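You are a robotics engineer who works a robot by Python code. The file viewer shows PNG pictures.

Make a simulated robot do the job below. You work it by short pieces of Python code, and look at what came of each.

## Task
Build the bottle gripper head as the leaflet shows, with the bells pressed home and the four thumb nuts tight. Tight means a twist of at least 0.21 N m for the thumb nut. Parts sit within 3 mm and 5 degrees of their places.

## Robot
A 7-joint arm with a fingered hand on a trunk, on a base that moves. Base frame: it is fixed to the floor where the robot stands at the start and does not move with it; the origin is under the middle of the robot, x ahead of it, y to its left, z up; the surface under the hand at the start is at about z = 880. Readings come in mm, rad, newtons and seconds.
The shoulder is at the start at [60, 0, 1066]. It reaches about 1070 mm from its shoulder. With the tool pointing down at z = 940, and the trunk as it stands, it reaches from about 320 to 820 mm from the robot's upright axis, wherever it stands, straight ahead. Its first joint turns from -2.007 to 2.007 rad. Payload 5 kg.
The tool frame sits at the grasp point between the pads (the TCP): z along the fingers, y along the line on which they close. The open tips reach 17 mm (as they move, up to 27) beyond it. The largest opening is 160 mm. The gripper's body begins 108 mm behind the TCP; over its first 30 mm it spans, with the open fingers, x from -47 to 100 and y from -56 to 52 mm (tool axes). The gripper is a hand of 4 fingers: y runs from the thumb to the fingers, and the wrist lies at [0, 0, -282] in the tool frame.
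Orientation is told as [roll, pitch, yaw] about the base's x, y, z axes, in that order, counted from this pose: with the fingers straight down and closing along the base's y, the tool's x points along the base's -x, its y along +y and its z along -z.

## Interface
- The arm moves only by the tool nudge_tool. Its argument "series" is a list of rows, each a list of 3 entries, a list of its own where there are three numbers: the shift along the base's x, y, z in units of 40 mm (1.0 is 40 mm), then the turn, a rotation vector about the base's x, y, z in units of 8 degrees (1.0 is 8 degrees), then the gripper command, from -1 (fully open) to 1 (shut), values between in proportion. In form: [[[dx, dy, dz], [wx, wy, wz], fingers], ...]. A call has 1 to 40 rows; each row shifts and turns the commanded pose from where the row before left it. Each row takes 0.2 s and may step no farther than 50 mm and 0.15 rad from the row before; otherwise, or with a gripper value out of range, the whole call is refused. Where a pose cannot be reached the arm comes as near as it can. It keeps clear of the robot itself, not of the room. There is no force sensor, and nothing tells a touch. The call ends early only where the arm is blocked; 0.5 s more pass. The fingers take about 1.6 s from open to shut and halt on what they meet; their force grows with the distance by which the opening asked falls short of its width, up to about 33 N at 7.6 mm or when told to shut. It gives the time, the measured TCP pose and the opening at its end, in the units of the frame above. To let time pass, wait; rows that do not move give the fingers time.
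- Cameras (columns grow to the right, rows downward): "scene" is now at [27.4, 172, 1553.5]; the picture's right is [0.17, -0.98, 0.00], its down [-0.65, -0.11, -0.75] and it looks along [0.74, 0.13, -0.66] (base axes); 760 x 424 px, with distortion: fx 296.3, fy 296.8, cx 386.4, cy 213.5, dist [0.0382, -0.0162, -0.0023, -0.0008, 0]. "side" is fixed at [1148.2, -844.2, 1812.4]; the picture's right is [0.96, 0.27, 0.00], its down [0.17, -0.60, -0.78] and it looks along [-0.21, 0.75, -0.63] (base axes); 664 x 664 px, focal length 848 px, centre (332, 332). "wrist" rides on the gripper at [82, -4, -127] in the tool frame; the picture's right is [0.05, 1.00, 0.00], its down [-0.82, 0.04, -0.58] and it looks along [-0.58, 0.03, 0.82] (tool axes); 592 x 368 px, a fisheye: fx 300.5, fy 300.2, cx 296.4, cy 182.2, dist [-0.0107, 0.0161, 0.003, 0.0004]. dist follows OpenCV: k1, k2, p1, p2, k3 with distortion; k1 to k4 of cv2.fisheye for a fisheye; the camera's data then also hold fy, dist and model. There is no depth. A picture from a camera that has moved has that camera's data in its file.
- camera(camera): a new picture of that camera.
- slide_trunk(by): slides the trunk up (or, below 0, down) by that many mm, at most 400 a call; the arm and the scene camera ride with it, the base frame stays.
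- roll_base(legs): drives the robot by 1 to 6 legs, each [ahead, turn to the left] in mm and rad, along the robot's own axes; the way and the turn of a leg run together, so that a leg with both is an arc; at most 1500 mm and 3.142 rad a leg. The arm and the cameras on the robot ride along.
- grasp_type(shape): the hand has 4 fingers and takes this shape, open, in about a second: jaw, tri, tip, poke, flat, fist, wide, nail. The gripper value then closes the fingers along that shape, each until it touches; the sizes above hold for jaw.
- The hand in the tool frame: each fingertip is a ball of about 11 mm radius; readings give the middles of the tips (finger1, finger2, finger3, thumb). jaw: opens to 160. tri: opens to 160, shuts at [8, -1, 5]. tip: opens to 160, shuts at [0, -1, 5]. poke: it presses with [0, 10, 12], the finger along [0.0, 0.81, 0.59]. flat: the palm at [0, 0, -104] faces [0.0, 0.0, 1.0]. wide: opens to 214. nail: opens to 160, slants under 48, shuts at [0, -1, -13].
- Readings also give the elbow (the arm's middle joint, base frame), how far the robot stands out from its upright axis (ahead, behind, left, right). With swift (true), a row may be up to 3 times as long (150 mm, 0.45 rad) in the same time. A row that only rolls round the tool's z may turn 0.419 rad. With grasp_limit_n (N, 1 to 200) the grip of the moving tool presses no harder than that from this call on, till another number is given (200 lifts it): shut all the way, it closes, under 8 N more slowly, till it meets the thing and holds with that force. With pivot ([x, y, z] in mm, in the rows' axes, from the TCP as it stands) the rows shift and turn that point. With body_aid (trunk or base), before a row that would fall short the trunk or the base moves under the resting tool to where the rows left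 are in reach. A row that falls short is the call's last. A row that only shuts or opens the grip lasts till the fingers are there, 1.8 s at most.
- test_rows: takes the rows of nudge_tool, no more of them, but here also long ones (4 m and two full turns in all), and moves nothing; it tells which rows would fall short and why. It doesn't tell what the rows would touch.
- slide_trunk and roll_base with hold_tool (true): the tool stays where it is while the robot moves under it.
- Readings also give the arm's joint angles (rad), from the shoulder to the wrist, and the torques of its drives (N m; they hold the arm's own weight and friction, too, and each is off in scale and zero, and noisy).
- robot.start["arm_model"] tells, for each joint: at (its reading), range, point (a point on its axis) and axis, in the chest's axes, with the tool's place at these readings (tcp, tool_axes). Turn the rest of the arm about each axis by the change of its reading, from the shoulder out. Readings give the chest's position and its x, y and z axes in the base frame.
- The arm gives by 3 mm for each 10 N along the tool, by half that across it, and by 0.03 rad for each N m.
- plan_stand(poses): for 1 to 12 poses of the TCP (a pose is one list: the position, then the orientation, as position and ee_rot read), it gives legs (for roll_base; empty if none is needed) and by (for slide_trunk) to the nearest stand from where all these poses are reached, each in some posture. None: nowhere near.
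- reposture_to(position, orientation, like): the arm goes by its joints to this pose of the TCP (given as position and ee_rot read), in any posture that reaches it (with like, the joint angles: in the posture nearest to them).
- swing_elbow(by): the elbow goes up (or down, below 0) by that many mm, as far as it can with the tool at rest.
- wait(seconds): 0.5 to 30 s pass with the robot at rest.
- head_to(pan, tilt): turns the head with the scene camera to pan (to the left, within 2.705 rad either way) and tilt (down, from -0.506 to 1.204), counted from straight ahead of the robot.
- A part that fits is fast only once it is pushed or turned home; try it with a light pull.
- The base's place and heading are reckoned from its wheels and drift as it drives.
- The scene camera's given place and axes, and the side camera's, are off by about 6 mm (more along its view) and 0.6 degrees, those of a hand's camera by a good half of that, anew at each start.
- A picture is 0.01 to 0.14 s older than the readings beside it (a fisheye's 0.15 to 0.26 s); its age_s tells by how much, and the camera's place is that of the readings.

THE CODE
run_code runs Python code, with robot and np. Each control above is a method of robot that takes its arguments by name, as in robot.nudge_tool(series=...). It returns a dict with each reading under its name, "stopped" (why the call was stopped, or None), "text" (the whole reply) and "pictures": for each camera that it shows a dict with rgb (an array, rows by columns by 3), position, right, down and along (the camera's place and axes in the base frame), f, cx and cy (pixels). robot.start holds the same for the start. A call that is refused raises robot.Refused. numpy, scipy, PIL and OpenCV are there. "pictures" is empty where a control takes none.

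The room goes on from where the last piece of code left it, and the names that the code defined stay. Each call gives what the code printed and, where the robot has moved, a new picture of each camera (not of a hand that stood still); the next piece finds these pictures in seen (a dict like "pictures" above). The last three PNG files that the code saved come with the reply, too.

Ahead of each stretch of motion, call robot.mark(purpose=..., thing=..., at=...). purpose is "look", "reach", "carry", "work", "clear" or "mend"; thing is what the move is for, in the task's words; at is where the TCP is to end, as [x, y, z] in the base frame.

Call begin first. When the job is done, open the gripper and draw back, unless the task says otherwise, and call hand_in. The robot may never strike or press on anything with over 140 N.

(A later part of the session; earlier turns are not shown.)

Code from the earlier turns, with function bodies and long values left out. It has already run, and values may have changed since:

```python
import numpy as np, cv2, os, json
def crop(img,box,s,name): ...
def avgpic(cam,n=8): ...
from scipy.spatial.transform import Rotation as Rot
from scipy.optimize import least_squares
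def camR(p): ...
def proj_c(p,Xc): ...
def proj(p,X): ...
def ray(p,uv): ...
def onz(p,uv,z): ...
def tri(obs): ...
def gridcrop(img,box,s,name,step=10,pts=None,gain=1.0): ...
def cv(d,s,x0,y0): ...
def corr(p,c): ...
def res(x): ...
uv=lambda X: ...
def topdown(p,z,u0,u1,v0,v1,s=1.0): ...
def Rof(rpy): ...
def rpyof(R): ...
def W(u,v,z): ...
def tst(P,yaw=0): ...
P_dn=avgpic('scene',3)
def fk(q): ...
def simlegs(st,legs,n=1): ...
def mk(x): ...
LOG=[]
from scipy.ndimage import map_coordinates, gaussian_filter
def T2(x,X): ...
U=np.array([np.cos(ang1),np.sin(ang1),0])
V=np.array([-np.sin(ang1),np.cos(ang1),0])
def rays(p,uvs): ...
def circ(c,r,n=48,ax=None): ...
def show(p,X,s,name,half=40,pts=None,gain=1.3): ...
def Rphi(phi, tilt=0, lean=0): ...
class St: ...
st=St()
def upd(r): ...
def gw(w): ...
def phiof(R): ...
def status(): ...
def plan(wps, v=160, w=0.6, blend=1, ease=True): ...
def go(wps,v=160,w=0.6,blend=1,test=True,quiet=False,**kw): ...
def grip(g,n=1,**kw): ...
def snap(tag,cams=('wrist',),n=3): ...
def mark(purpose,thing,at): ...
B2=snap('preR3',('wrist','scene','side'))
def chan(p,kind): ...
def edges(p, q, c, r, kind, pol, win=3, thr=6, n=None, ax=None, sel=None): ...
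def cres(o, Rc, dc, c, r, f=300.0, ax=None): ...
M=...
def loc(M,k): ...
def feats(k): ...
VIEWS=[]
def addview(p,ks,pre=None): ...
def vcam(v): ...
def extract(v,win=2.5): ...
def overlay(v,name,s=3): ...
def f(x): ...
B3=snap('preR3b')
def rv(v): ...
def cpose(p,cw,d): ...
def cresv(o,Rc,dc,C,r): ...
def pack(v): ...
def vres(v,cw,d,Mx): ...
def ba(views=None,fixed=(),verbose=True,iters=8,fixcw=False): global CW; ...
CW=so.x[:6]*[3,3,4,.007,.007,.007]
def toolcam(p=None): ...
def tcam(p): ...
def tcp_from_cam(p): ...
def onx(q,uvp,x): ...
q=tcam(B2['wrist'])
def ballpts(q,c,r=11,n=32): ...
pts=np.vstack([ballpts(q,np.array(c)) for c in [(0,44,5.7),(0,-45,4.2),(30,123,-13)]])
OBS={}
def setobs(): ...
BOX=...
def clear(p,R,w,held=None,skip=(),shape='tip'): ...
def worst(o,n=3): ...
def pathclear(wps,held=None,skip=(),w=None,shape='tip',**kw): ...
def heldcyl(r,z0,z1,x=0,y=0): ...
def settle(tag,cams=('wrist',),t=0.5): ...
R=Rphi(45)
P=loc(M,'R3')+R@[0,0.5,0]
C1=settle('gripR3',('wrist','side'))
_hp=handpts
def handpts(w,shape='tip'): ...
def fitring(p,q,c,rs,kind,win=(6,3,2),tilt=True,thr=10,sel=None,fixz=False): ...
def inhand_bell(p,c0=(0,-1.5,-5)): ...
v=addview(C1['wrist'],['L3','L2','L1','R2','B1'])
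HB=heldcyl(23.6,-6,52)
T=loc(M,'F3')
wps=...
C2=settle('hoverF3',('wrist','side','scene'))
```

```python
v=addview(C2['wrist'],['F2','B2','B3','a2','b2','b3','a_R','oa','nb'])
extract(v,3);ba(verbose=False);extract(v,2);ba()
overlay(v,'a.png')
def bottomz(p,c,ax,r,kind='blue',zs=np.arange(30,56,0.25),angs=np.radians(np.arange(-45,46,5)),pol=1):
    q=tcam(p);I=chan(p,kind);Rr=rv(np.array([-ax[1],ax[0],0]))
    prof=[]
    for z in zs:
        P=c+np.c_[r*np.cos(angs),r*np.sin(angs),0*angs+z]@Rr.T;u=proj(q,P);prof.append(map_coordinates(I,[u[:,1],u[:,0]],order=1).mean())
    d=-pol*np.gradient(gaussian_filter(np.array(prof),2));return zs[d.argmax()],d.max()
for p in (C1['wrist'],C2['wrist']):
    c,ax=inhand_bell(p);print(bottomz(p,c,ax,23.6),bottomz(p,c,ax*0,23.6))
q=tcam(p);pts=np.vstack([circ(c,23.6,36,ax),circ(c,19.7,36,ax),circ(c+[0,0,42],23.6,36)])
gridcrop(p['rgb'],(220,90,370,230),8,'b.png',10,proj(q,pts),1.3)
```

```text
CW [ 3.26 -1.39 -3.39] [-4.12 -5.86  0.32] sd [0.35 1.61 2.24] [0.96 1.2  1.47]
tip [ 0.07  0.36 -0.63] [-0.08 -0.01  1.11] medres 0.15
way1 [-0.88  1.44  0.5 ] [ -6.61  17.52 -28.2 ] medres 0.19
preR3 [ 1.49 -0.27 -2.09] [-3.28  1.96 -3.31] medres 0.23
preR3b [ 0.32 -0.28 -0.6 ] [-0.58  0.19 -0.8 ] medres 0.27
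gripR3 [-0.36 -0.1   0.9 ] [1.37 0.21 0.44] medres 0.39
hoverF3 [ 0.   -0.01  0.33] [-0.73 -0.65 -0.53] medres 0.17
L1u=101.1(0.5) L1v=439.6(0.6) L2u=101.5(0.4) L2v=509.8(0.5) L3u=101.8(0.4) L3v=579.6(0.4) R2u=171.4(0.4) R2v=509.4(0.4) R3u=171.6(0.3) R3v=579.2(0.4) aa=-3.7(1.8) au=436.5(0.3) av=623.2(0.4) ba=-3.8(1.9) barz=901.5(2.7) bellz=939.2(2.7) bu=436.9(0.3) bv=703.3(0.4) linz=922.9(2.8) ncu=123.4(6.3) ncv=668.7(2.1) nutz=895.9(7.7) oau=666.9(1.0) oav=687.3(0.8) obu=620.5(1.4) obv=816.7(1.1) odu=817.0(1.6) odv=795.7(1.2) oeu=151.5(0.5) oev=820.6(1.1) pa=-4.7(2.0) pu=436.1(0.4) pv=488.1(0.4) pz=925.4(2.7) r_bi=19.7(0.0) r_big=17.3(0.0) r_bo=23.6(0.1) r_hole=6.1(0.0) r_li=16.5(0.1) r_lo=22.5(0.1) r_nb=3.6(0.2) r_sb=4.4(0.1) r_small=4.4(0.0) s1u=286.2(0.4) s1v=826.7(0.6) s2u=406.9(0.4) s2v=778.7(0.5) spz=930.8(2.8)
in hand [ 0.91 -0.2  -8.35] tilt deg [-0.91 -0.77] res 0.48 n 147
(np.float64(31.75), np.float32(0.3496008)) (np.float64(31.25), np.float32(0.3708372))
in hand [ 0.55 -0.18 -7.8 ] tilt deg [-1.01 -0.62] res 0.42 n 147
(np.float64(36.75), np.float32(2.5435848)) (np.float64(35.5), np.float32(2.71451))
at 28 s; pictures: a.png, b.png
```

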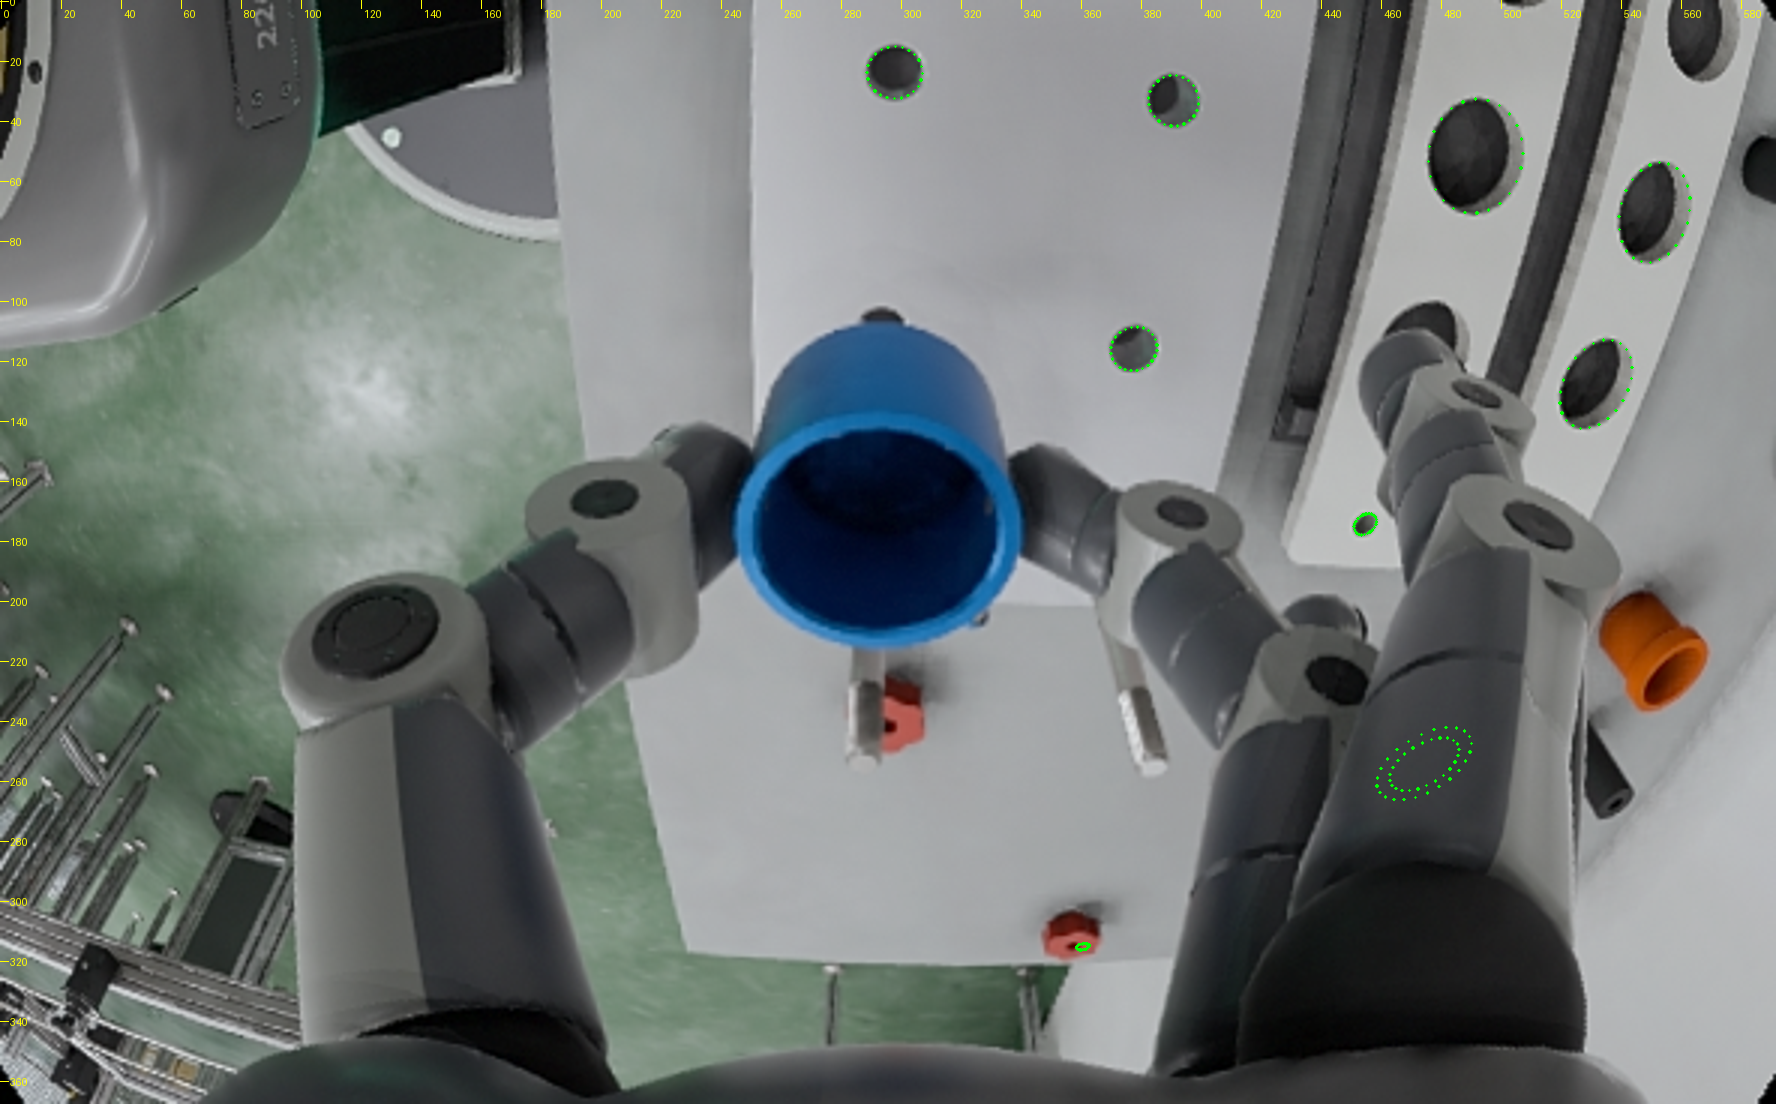

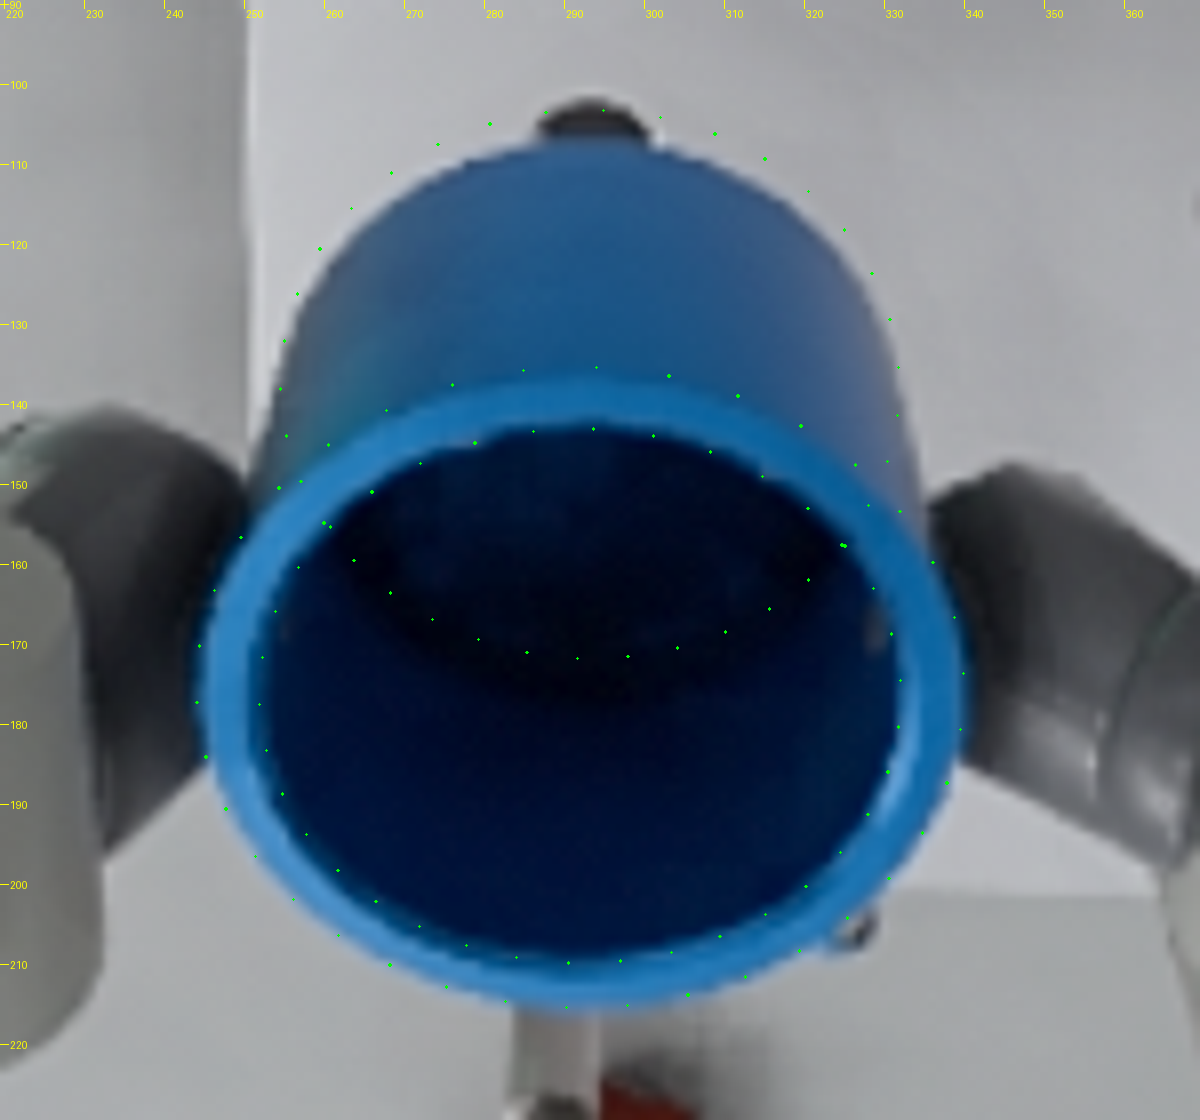

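```python
_chan=chan
def chan(p,kind):
    if kind in('Y','gray'):
        if '_cY' not in p: p['_cY']=gaussian_filter(p['rgb'].astype(np.float32)@np.array([.299,.587,.114],np.float32),0.5)
        return p['_cY']
    return _chan(p,kind)
def edges(p,q,c,r,kind,pol,win=3,thr=6,n=None,ax=None,sel=None):
    c0=proj(q,c)[0]; rp=np.linalg.norm(proj(q,circ(c,r,8,ax))-c0,axis=1).mean()
    if n is None: n=int(np.clip(rp*3,16,72))
    P3=circ(c,r,n,ax);P=proj(q,P3);t=np.roll(P,-1,0)-np.roll(P,1,0);N=np.c_[t[:,1],-t[:,0]];N/=np.linalg.norm(N,axis=1)[:,None]
    N*=np.sign(((P-c0)*N).sum(1))[:,None]
    s=np.arange(-win-1,win+1.01,0.25);G=P[:,None,:]+s[None,:,None]*N[:,None,:]
    I=map_coordinates(chan(p,kind),[G[...,1],G[...,0]],order=1,mode='nearest')
    D=I[:,4:]-I[:,:-4];D=np.abs(D) if pol==0 else pol*D;sd=s[2:-2];k=D.argmax(1);out=[];h,w=p['rgb'].shape[:2]
    for i in range(n):
        j=k[i]
        if j<3 or j>len(sd)-4 or D[i,j]<thr or not(3<P[i,0]<w-4 and 3<P[i,1]<h-4): continue
        if sel is not None and not sel(P3[i]): continue
        ww=np.clip(D[i,j-3:j+4]-0.5*D[i,j],0,None);out.append(P[i]+N[i]*(ww@sd[j-3:j+4])/ww.sum())
    return np.array(out).reshape(-1,2)
def feats(k):
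    if k[0] in 'FB': return [('r_hole','Y',1,10)]
    if k[:2] in('sF','sB'): return []
    if k[0] in 'ab': return [('r_small' if k[1]=='_' else 'r_big','Y',1,12)]
    B=[('r_bo','Y',0,6),('r_bi','Y',1,8)]
    return {'R':B,'L':B,'o':[('r_lo','Y',0,6),('r_li','Y',1,6)],'s':[('r_sb','Y',1,4)],'n':[('r_nb','Y',1,6)]}[k[0]]
M['r_bo']=23;M['r_bi']=20;VIEWS[-1]['ks']=['F2','B2','B3','a2','b2','b3','a_R','ob']
for it in range(3):
    for v in VIEWS: extract(v,1.75)
    ba(verbose=it==2)
def inhand_bell(p,c0=(0,-0.5,-7),q=None):
    q=tcam(p)
    c,ax,res,n=fitring(p,q,c0,[(23.6,-1),(19.7,1)],'blue',win=(5,3),tilt=False)
    c,ax,res,n=fitring(p,q,c,[(M['r_bo'],0),(M['r_bi'],1)],'Y',win=(2,1.5),thr=6);print('in hand',c,'tilt deg',np.degrees(ax),'res %.2f n %d'%(res,n));return c,ax
for p in (C1['wrist'],C2['wrist']):
    c,ax=inhand_bell(p);print(bottomz(p,c,ax,M['r_bo'],'Y',pol=-1),bottomz(p,c,ax*0,M['r_bo'],'Y',pol=-1))
q=tcam(p);pts=np.vstack([circ(c,M['r_bo'],36,ax),circ(c,M['r_bi'],36,ax),circ(c+[0,0,38],M['r_bo'],36)])
gridcrop(p['rgb'],(220,90,370,230),8,'b.png',10,proj(q,pts),1.3)
def toworld(v,ct):
    # a point in the tool frame -> world, through this view's camera
    q=tcam(v['p']);o,Rc=cpose(v['p'],CW,v['d']);return o+Rc@(camR(q).T@(np.array(ct)-q['position']))
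print(uv(toworld(VIEWS[-1],c)),uv(toworld(VIEWS[-1],c+[0,0,48])),uv(loc(M,'F3')))
```

```text
CW [ 3.07 -1.17 -3.88] [-4.57 -5.35  0.77] sd [0.34 1.61 2.23] [0.94 1.17 1.47]
tip [ 0.07  0.46 -0.76] [-0.01 -0.22  1.46] medres 0.14
way1 [-0.67  1.84  0.43] [ -5.44  17.03 -28.72] medres 0.15
preR3 [ 1.55 -0.25 -2.05] [-3.1   1.93 -3.4 ] medres 0.18
preR3b [ 0.42 -0.3  -0.6 ] [-0.45  0.14 -0.66] medres 0.18
gripR3 [-0.45 -0.14  0.99] [1.22 0.34 0.01] medres 0.21
hoverF3 [-0.01 -0.05  0.36] [-0.79 -0.5  -0.57] medres 0.17
L1u=101.1(0.5) L1v=440.3(0.6) L2u=101.4(0.4) L2v=510.1(0.5) L3u=101.6(0.4) L3v=579.8(0.4) R2u=171.1(0.4) R2v=509.7(0.4) R3u=171.4(0.3) R3v=579.5(0.3) aa=-4.2(1.8) au=436.5(0.3) av=623.2(0.4) ba=-4.2(1.9) barz=902.2(2.7) bellz=940.6(2.7) bu=436.9(0.3) bv=703.3(0.4) linz=922.8(2.8) ncu=123.0(6.3) ncv=669.1(2.1) nutz=896.6(7.7) oau=668.0(0.6) oav=687.6(0.7) obu=622.1(0.6) obv=817.6(0.9) odu=818.5(1.1) odv=796.3(1.1) oeu=151.0(0.5) oev=822.1(0.8) pa=-5.4(1.9) pu=436.1(0.4) pv=488.0(0.4) pz=926.1(2.7) r_bi=20.5(0.0) r_big=17.3(0.0) r_bo=23.4(0.1) r_hole=6.1(0.0) r_li=17.2(0.1) r_lo=22.2(0.1) r_nb=4.2(0.2) r_sb=4.4(0.1) r_small=4.4(0.0) s1u=286.2(0.4) s1v=827.1(0.6) s2u=407.1(0.4) s2v=778.9(0.5) spz=931.2(2.8)
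in hand [ 1.07 -0.31 -9.7 ] tilt deg [-0.18 -0.04] res 0.13 n 147
(np.float64(53.5), np.float32(0.16912985)) (np.float64(53.0), np.float32(0.17135763))
in hand [ 0.7  -0.22 -9.24] tilt deg [-0.11 -0.29] res 0.19 n 114
(np.float64(36.5), np.float32(4.4811897)) (np.float64(36.5), np.float32(4.50111))
[ 501.03  456.4  1013.92] [501.11 456.36 965.92] [499.93 455.68 926.09]
at 28 s; pictures: b.png
```

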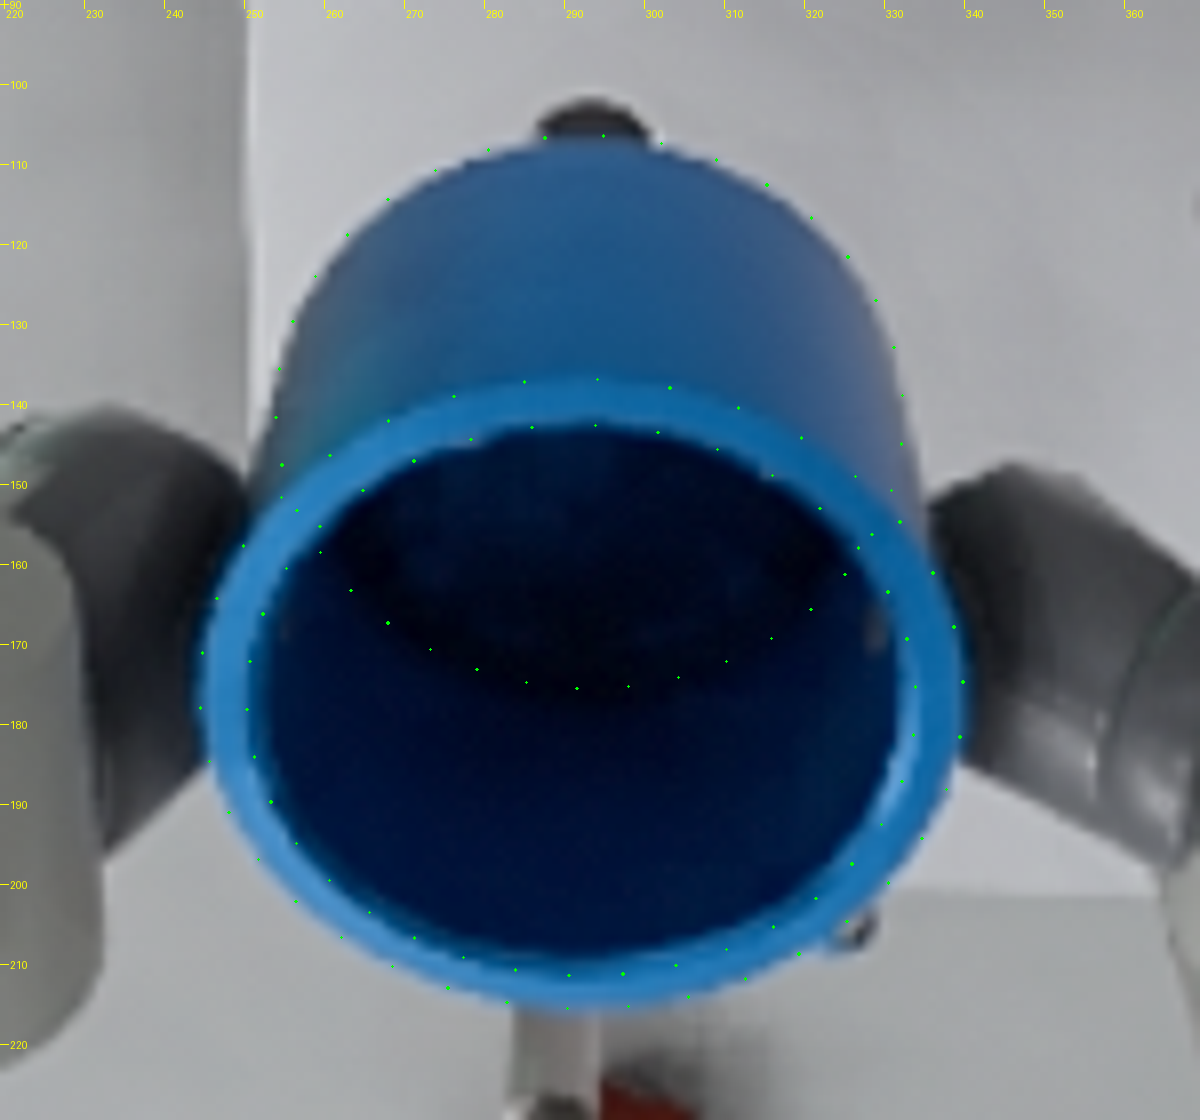

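```python
HBELL=36.5
def locview(p,ks,sig=np.array([.7,.7,.7,.0015,.0015,.0015]),keep=True,full=True):
    v=addview(p,ks);v['sig']=sig
    extract(v,3);
    if not v['E']: VIEWS.pop();return v
    ba([v],fixed=tuple(M),verbose=False,fixcw=True);extract(v,1.75)
    if full: ba(verbose=False)
    else: ba([v],fixed=tuple(M),verbose=False,fixcw=True)
    print('view',p['tag'],v['d'][:3],v['d'][3:]*1000,'res %.2f'%np.median(np.abs(v['r0'])),[e[0] for e in v['E']])
    if not keep: VIEWS.pop()
    return v
for v in VIEWS:
    if 'sig' not in v: v['sig']=np.array([.7,.7,.7,.0015,.0015,.0015])
ba(verbose=False)
c,ax=inhand_bell(C2['wrist']);e=loc(M,'F3')-toworld(VIEWS[-1],c+[0,0,46]);print(uv(e))
go([(st.cp+[e[0],e[1],-15],None,None,60),(st.cp+[e[0],e[1],-37],None,None,50)])
p=settle('nearF3');status()
v=locview(p,['F2','B2','B3','a2','b2','b3','a_R','ob'])
c,ax=inhand_bell(p);print('rim',uv(toworld(v,c)),'hole',uv(loc(M,'F3')),'gap',toworld(v,c)[2]-HBELL-M['pz'])
overlay(v,'a.png',2)
```

```text
in hand [ 0.6  -0.36 -9.52] tilt deg [-0.15 -0.26] res 0.19 n 114
[ -1.07  -0.68 -41.76]
tcp [500.11 456.86 967.  ] phi 89.7 err [-0.83  0.92  0.4 ] rerr(mrad) [-4.  0. -4.] w 40.3 q [0.367, -0.201, -0.059, 2.412, -0.312, 1.093, -0.709] stop None
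tcp [500.05 456.79 967.  ] phi 89.7 err [-0.9   0.85  0.4 ] rerr(mrad) [-4.  0. -4.] w 40.3 q [0.367, -0.201, -0.059, 2.412, -0.312, 1.093, -0.709] stop None
view nearF3 [-0.2   0.31 -0.15] [-0.62  0.44 -0.24] res 0.15 ['F2', 'B2', 'B3', 'a2', 'b2', 'b3', 'ob', 'ob']
in hand [ 0.06 -0.28 -9.97] tilt deg [ 1.67 -0.59] res 0.20 n 120
rim [501.26 456.48 977.73] hole [500.27 455.82 926.27] gap 14.959419689392234
at 29 s; pictures: scene, wrist, side, a.png
```

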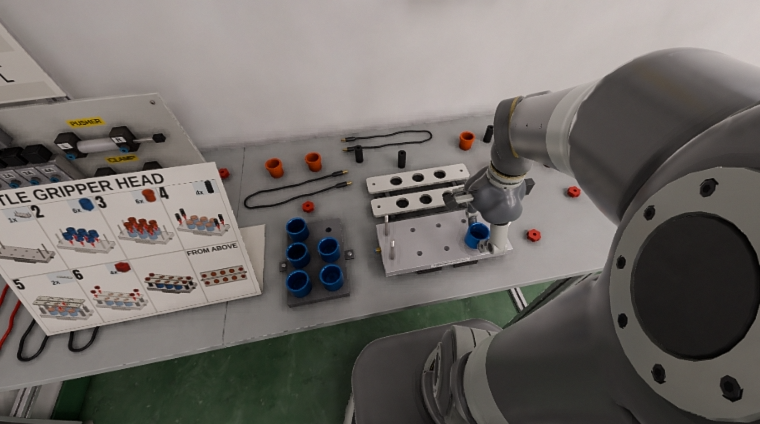

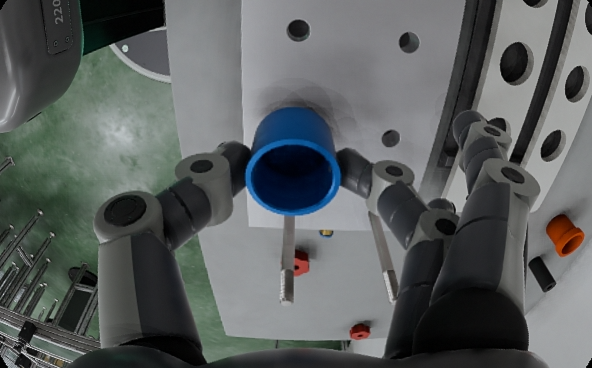

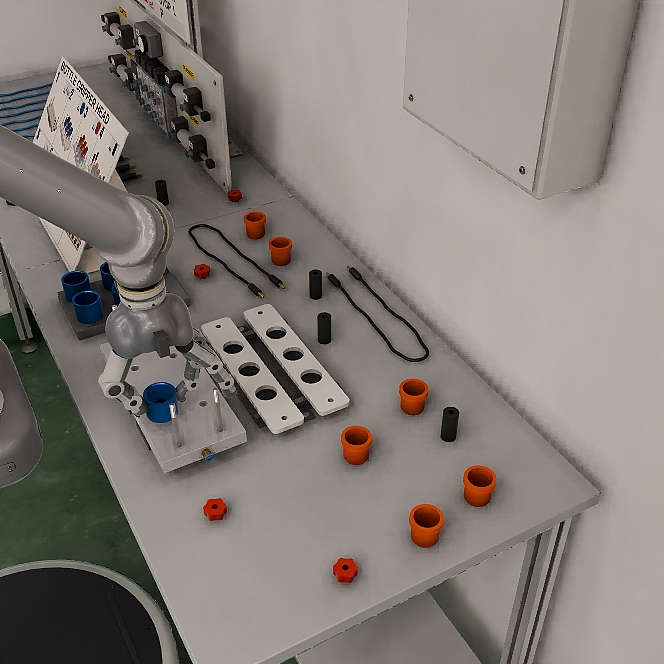

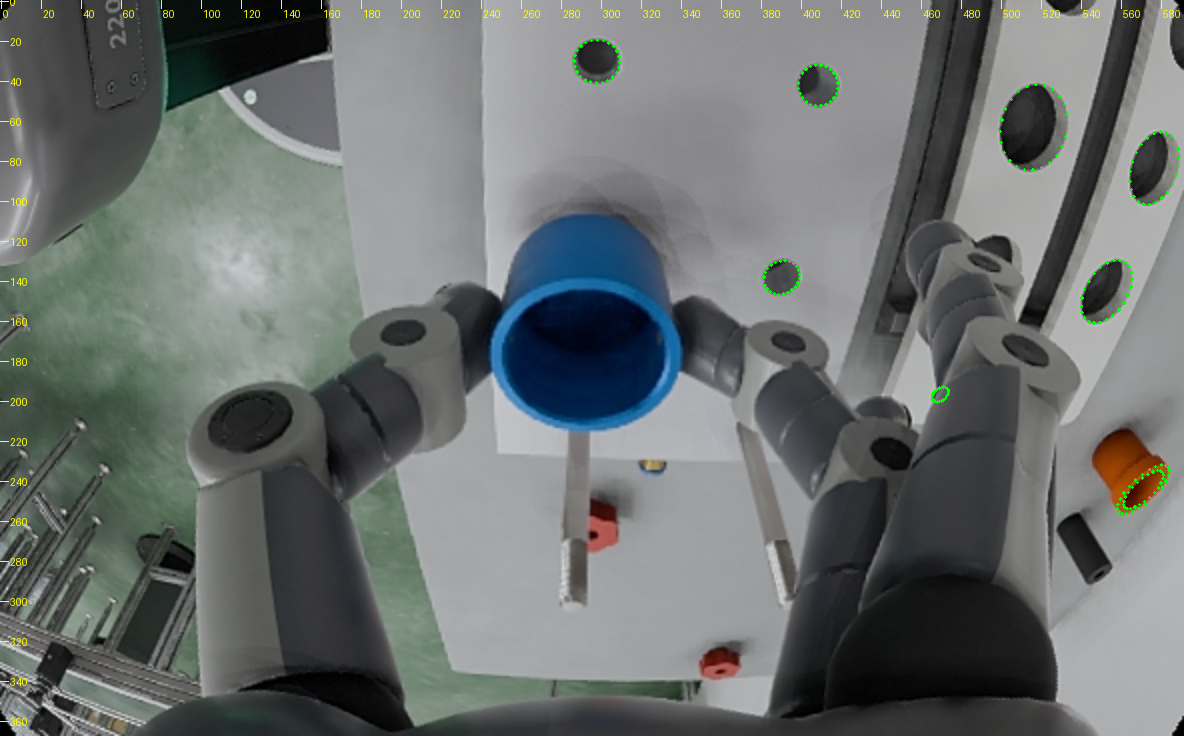

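```python
mark('work','bell pressed home',st.cp+[0,0,-15])
d=W(-0.7,-0.7,0)
go([(st.cp+d+[0,0,-2],None,None,15),(st.cp+d+[0,0,-15],None,None,20)])
p=settle('inF3');status()
v=locview(p,['F2','B2','B3','a2','b2','b3'])
c,ax=inhand_bell(p);print('rim',uv(toworld(v,c)),'hole',uv(loc(M,'F3')),'gap',toworld(v,c)[2]-HBELL-M['pz'],st.r['joint torques'])
gridcrop(p['rgb'],(170,60,420,260),5,'a.png',20,None,1.3)
```

```text
tcp [499.44 455.57 957.1 ] phi 89.7 err [-0.8   0.33  5.5 ] rerr(mrad) [-0. -1. -4.] w 40.8 q [0.365, -0.185, -0.059, 2.435, -0.295, 1.042, -0.691] stop None
tcp [499.44 455.57 957.1 ] phi 89.8 err [-0.8   0.33  5.5 ] rerr(mrad) [ 3. -3. -4.] w 40.8 q [0.365, -0.187, -0.059, 2.435, -0.295, 1.042, -0.691] stop None
view inF3 [ 0.79 -0.48 -0.17] [0.47 0.54 0.52] res 0.13 ['F2', 'B2', 'B3', 'a2', 'b2', 'b3']
in hand [  0.43  -0.17 -10.93] tilt deg [ 0.4  -0.16] res 0.20 n 124
rim [499.7  455.7  967.19] hole [500.27 455.61 926.35] gap 4.334345687452696 [-0.01, -3.51, -1.19, -4.85, 0.07, -0.25, -0.17]
at 31 s; pictures: scene, wrist, side, a.png
```

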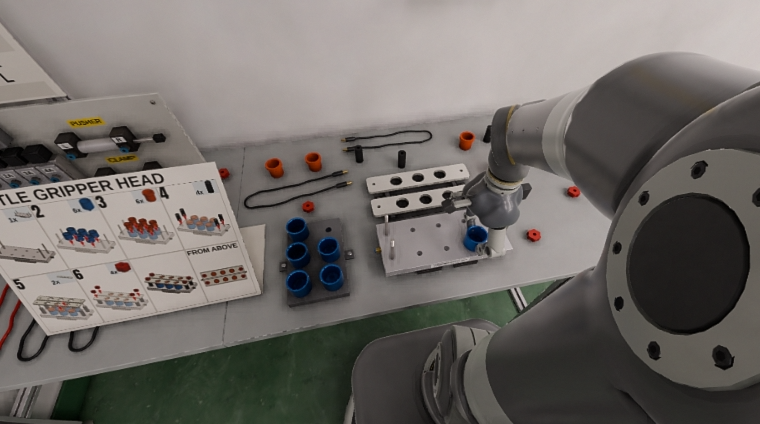

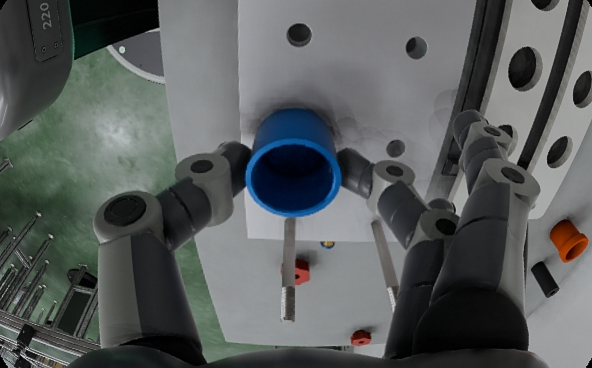

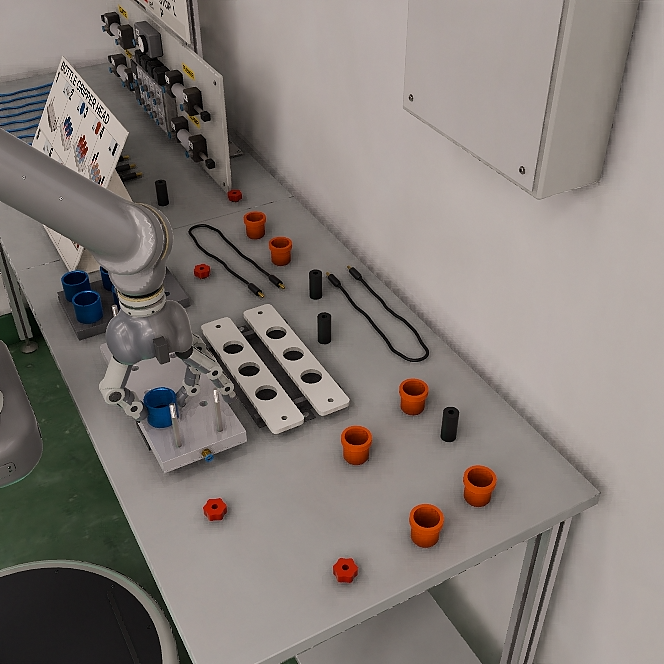

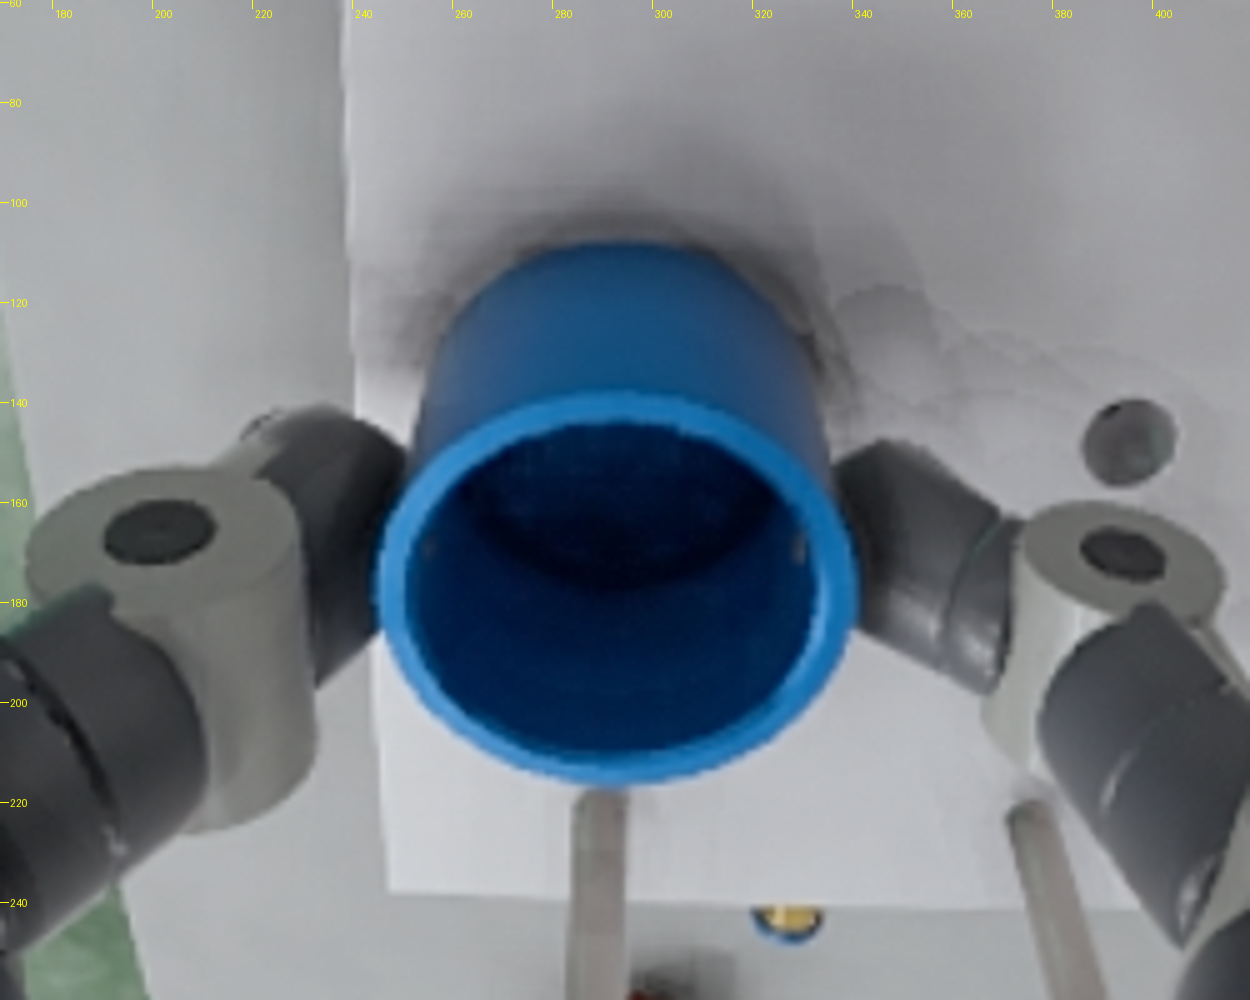

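```python
go([(st.cp+[0,0,-7],None,None,15)])
p=settle('pressF3');status()
v=locview(p,['F2','B2','B3','a2','b2','b3'])
c,ax=inhand_bell(p,(0,0,-11));print('rim',uv(toworld(v,c)),'hole',uv(loc(M,'F3')),'gap',toworld(v,c)[2]-HBELL-M['pz'],st.r['joint torques'],st.r['fingertips'])
gridcrop(p['rgb'],(170,60,420,260),5,'a.png',20,None,1.3)
```

```text
tcp [500.63 455.96 954.2 ] phi 89.8 err [0.39 0.72 9.6 ] rerr(mrad) [ 4. -5. -4.] w 41.8 q [0.365, -0.18, -0.059, 2.435, -0.291, 1.031, -0.686] stop None
tcp [500.63 456.1  954.  ] phi 89.8 err [0.39 0.86 9.4 ] rerr(mrad) [ 4. -5. -4.] w 42.2 q [0.363, -0.18, -0.059, 2.435, -0.291, 1.031, -0.686] stop None
view pressF3 [0.01 0.08 0.32] [-0.14 -0.2  -0.06] res 0.11 ['F2', 'B2', 'B3', 'a2', 'b2', 'b3']
in hand [  0.55  -0.96 -12.91] tilt deg [ 0.69 -0.17] res 0.17 n 123
rim [499.65 455.69 967.14] hole [500.21 455.58 926.43] gap 4.21054319961263 [-0.33, -0.43, -1.6, -2.4, 0.17, -0.7, -0.13] [[29.9, 95.3, 3.3], [0.0, 28.1, 4.6], [-29.5, 94.5, 4.3], [-0.5, -32.6, 3.0]]
at 33 s; pictures: scene, wrist, side, a.png
```

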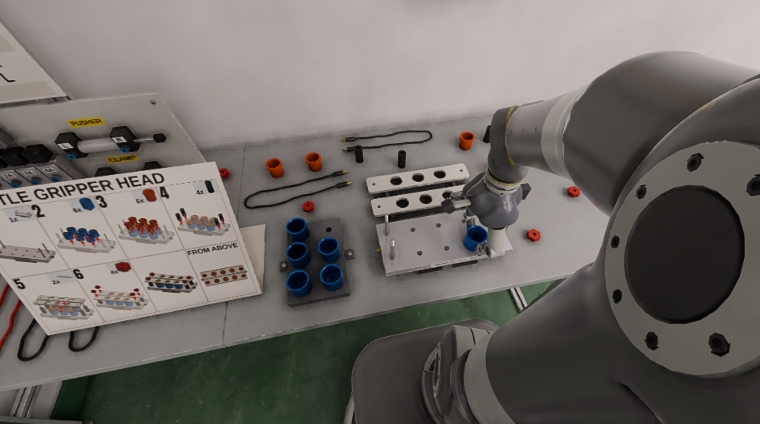

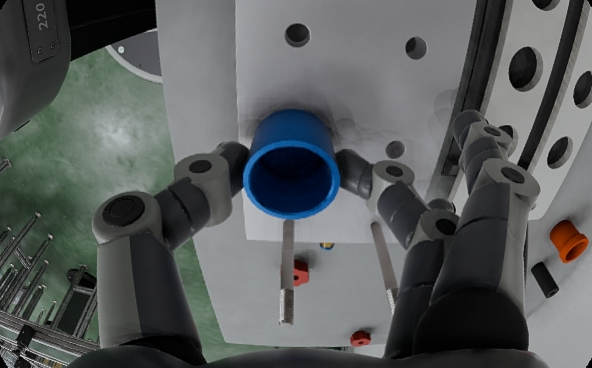

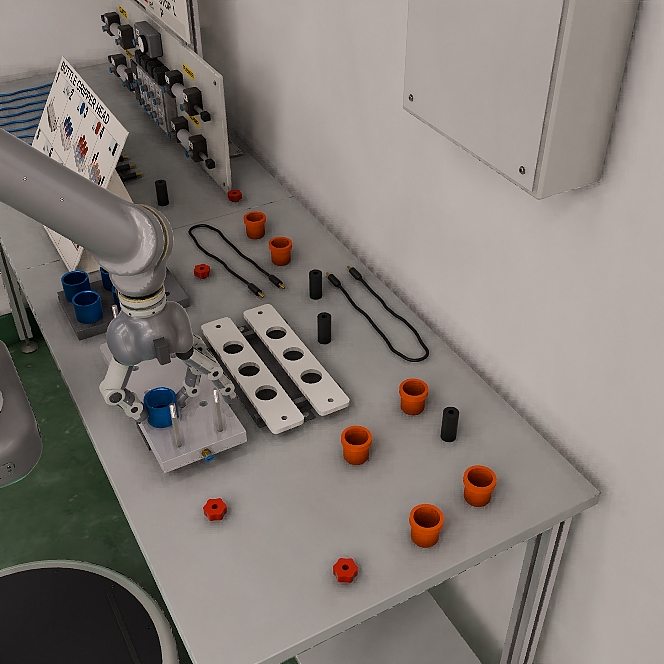

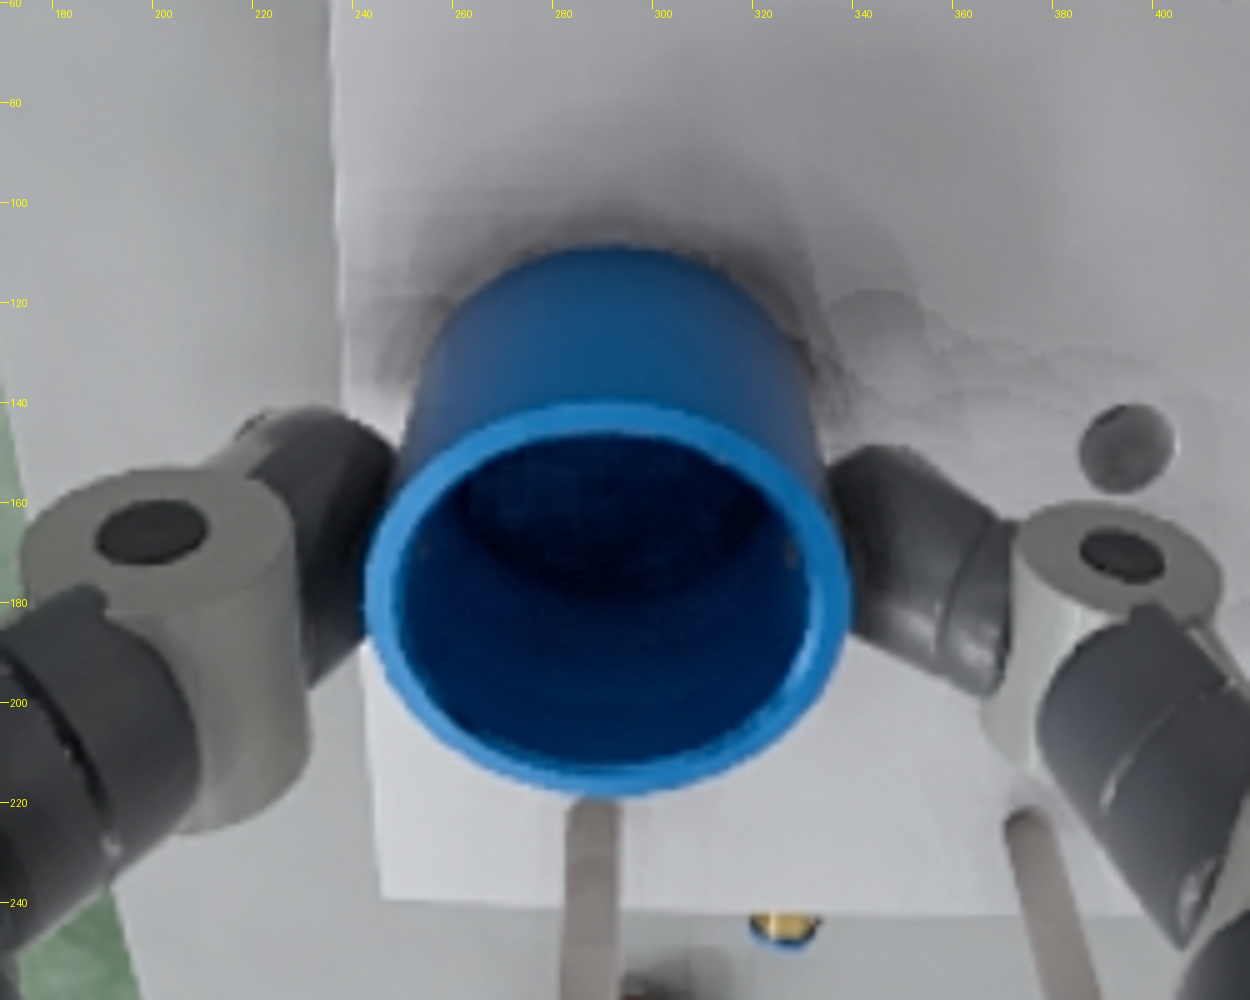

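```python
vt,vw,vb,vg=VIEWS[0],VIEWS[1],VIEWS[3],VIEWS[4]
def wallprof(v,c,r,zs,kind='Y',half=35):
    q=vcam(v);d=q['position']-c;a0=np.arctan2(d[1],d[0]);an=a0+np.radians(np.arange(-half,half+1,5));I=chan(v['p'],kind);out=[]
    for z in zs:
        u=proj(q,c+np.c_[r*np.cos(an),r*np.sin(an),0*an-z]);out.append(map_coordinates(I,[u[:,1],u[:,0]],order=1).mean())
    return np.array(out)
from scipy.signal import find_peaks
def walledges(v,c,r,z0,z1,kind='Y'):
    zs=np.arange(z0,z1,.25);g=np.gradient(wallprof(v,c,r,zs,kind));pk,_=find_peaks(np.abs(g),height=np.abs(g).max()*.3);return [(float(zs[i]),round(float(g[i]),2)) for i in pk]
print('spacer',walledges(vt,loc(M,'s2'),10.2,35,60),walledges(vw,loc(M,'s2'),10.2,35,60),walledges(vt,loc(M,'s1'),10.2,35,60))
for vv,k in [(vt,'oa'),(vw,'oe'),(vw,'oa'),(vw,'ob'),(VIEWS[5],'ob')]: print('liner',k,walledges(vv,loc(M,k),22.2,3,18),walledges(vv,loc(M,k),19.2,28,50))
print('bell in tray',walledges(vt,loc(M,'R3'),23.4,25,50),walledges(vb,loc(M,'R3'),23.4,25,50),walledges(vb,loc(M,'L2'),23.4,25,50))
print('tray corner',uv(tri([(vcam(vb),(1038/3-.5+1,343/3-.5+.5)),(vcam(vg),(100+1062/4-.5,40+415/4-.5)),(vcam(vt),(1368/3-.5,121/3-.5))])[0]))
show(vw['p'],loc(M,'oe'),14,'a.png',40,None,1.5)
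gridcrop(C2['side']['rgb'],(330,360,510,560),6,'b.png',20,None,1.3)
gridcrop(P_dn['rgb'],(60,150,160,260),12,'c.png',20,None,1.3)
```

```text
spacer [(54.5, 3.43)] [(53.5, 5.23)] [(52.75, 3.93)]
liner oa [(9.0, -0.66), (12.75, 0.2), (17.0, -0.23)] [(39.5, 3.31), (43.5, 1.17), (45.75, 1.03)]
liner oe [(9.5, -0.89), (17.0, -0.32)] [(39.25, 2.5)]
liner oa [(9.25, -0.44)] [(40.75, 5.38)]
liner ob [(8.25, -0.47), (16.75, -0.26)] [(40.5, 5.51)]
liner ob [(5.25, -0.37), (9.0, -1.15), (12.0, 0.35)] [(40.5, 4.84)]
bell in tray [(37.75, 1.66)] [(27.75, -0.09), (29.25, -0.13), (30.75, -0.18), (32.0, -0.19), (37.0, 0.11), (38.0, 0.1), (38.75, 0.11), (41.0, 0.12), (42.5, 0.15), (43.75, 0.15), (44.5, 0.16), (45.5, 0.15), (47.0, 0.14), (47.75, 0.14), (48.5, 0.14)] [(47.5, 1.73), (48.25, 1.71)]
tray corner [201.96 609.77 898.32]
at 33 s; pictures: a.png, b.png, c.png
```

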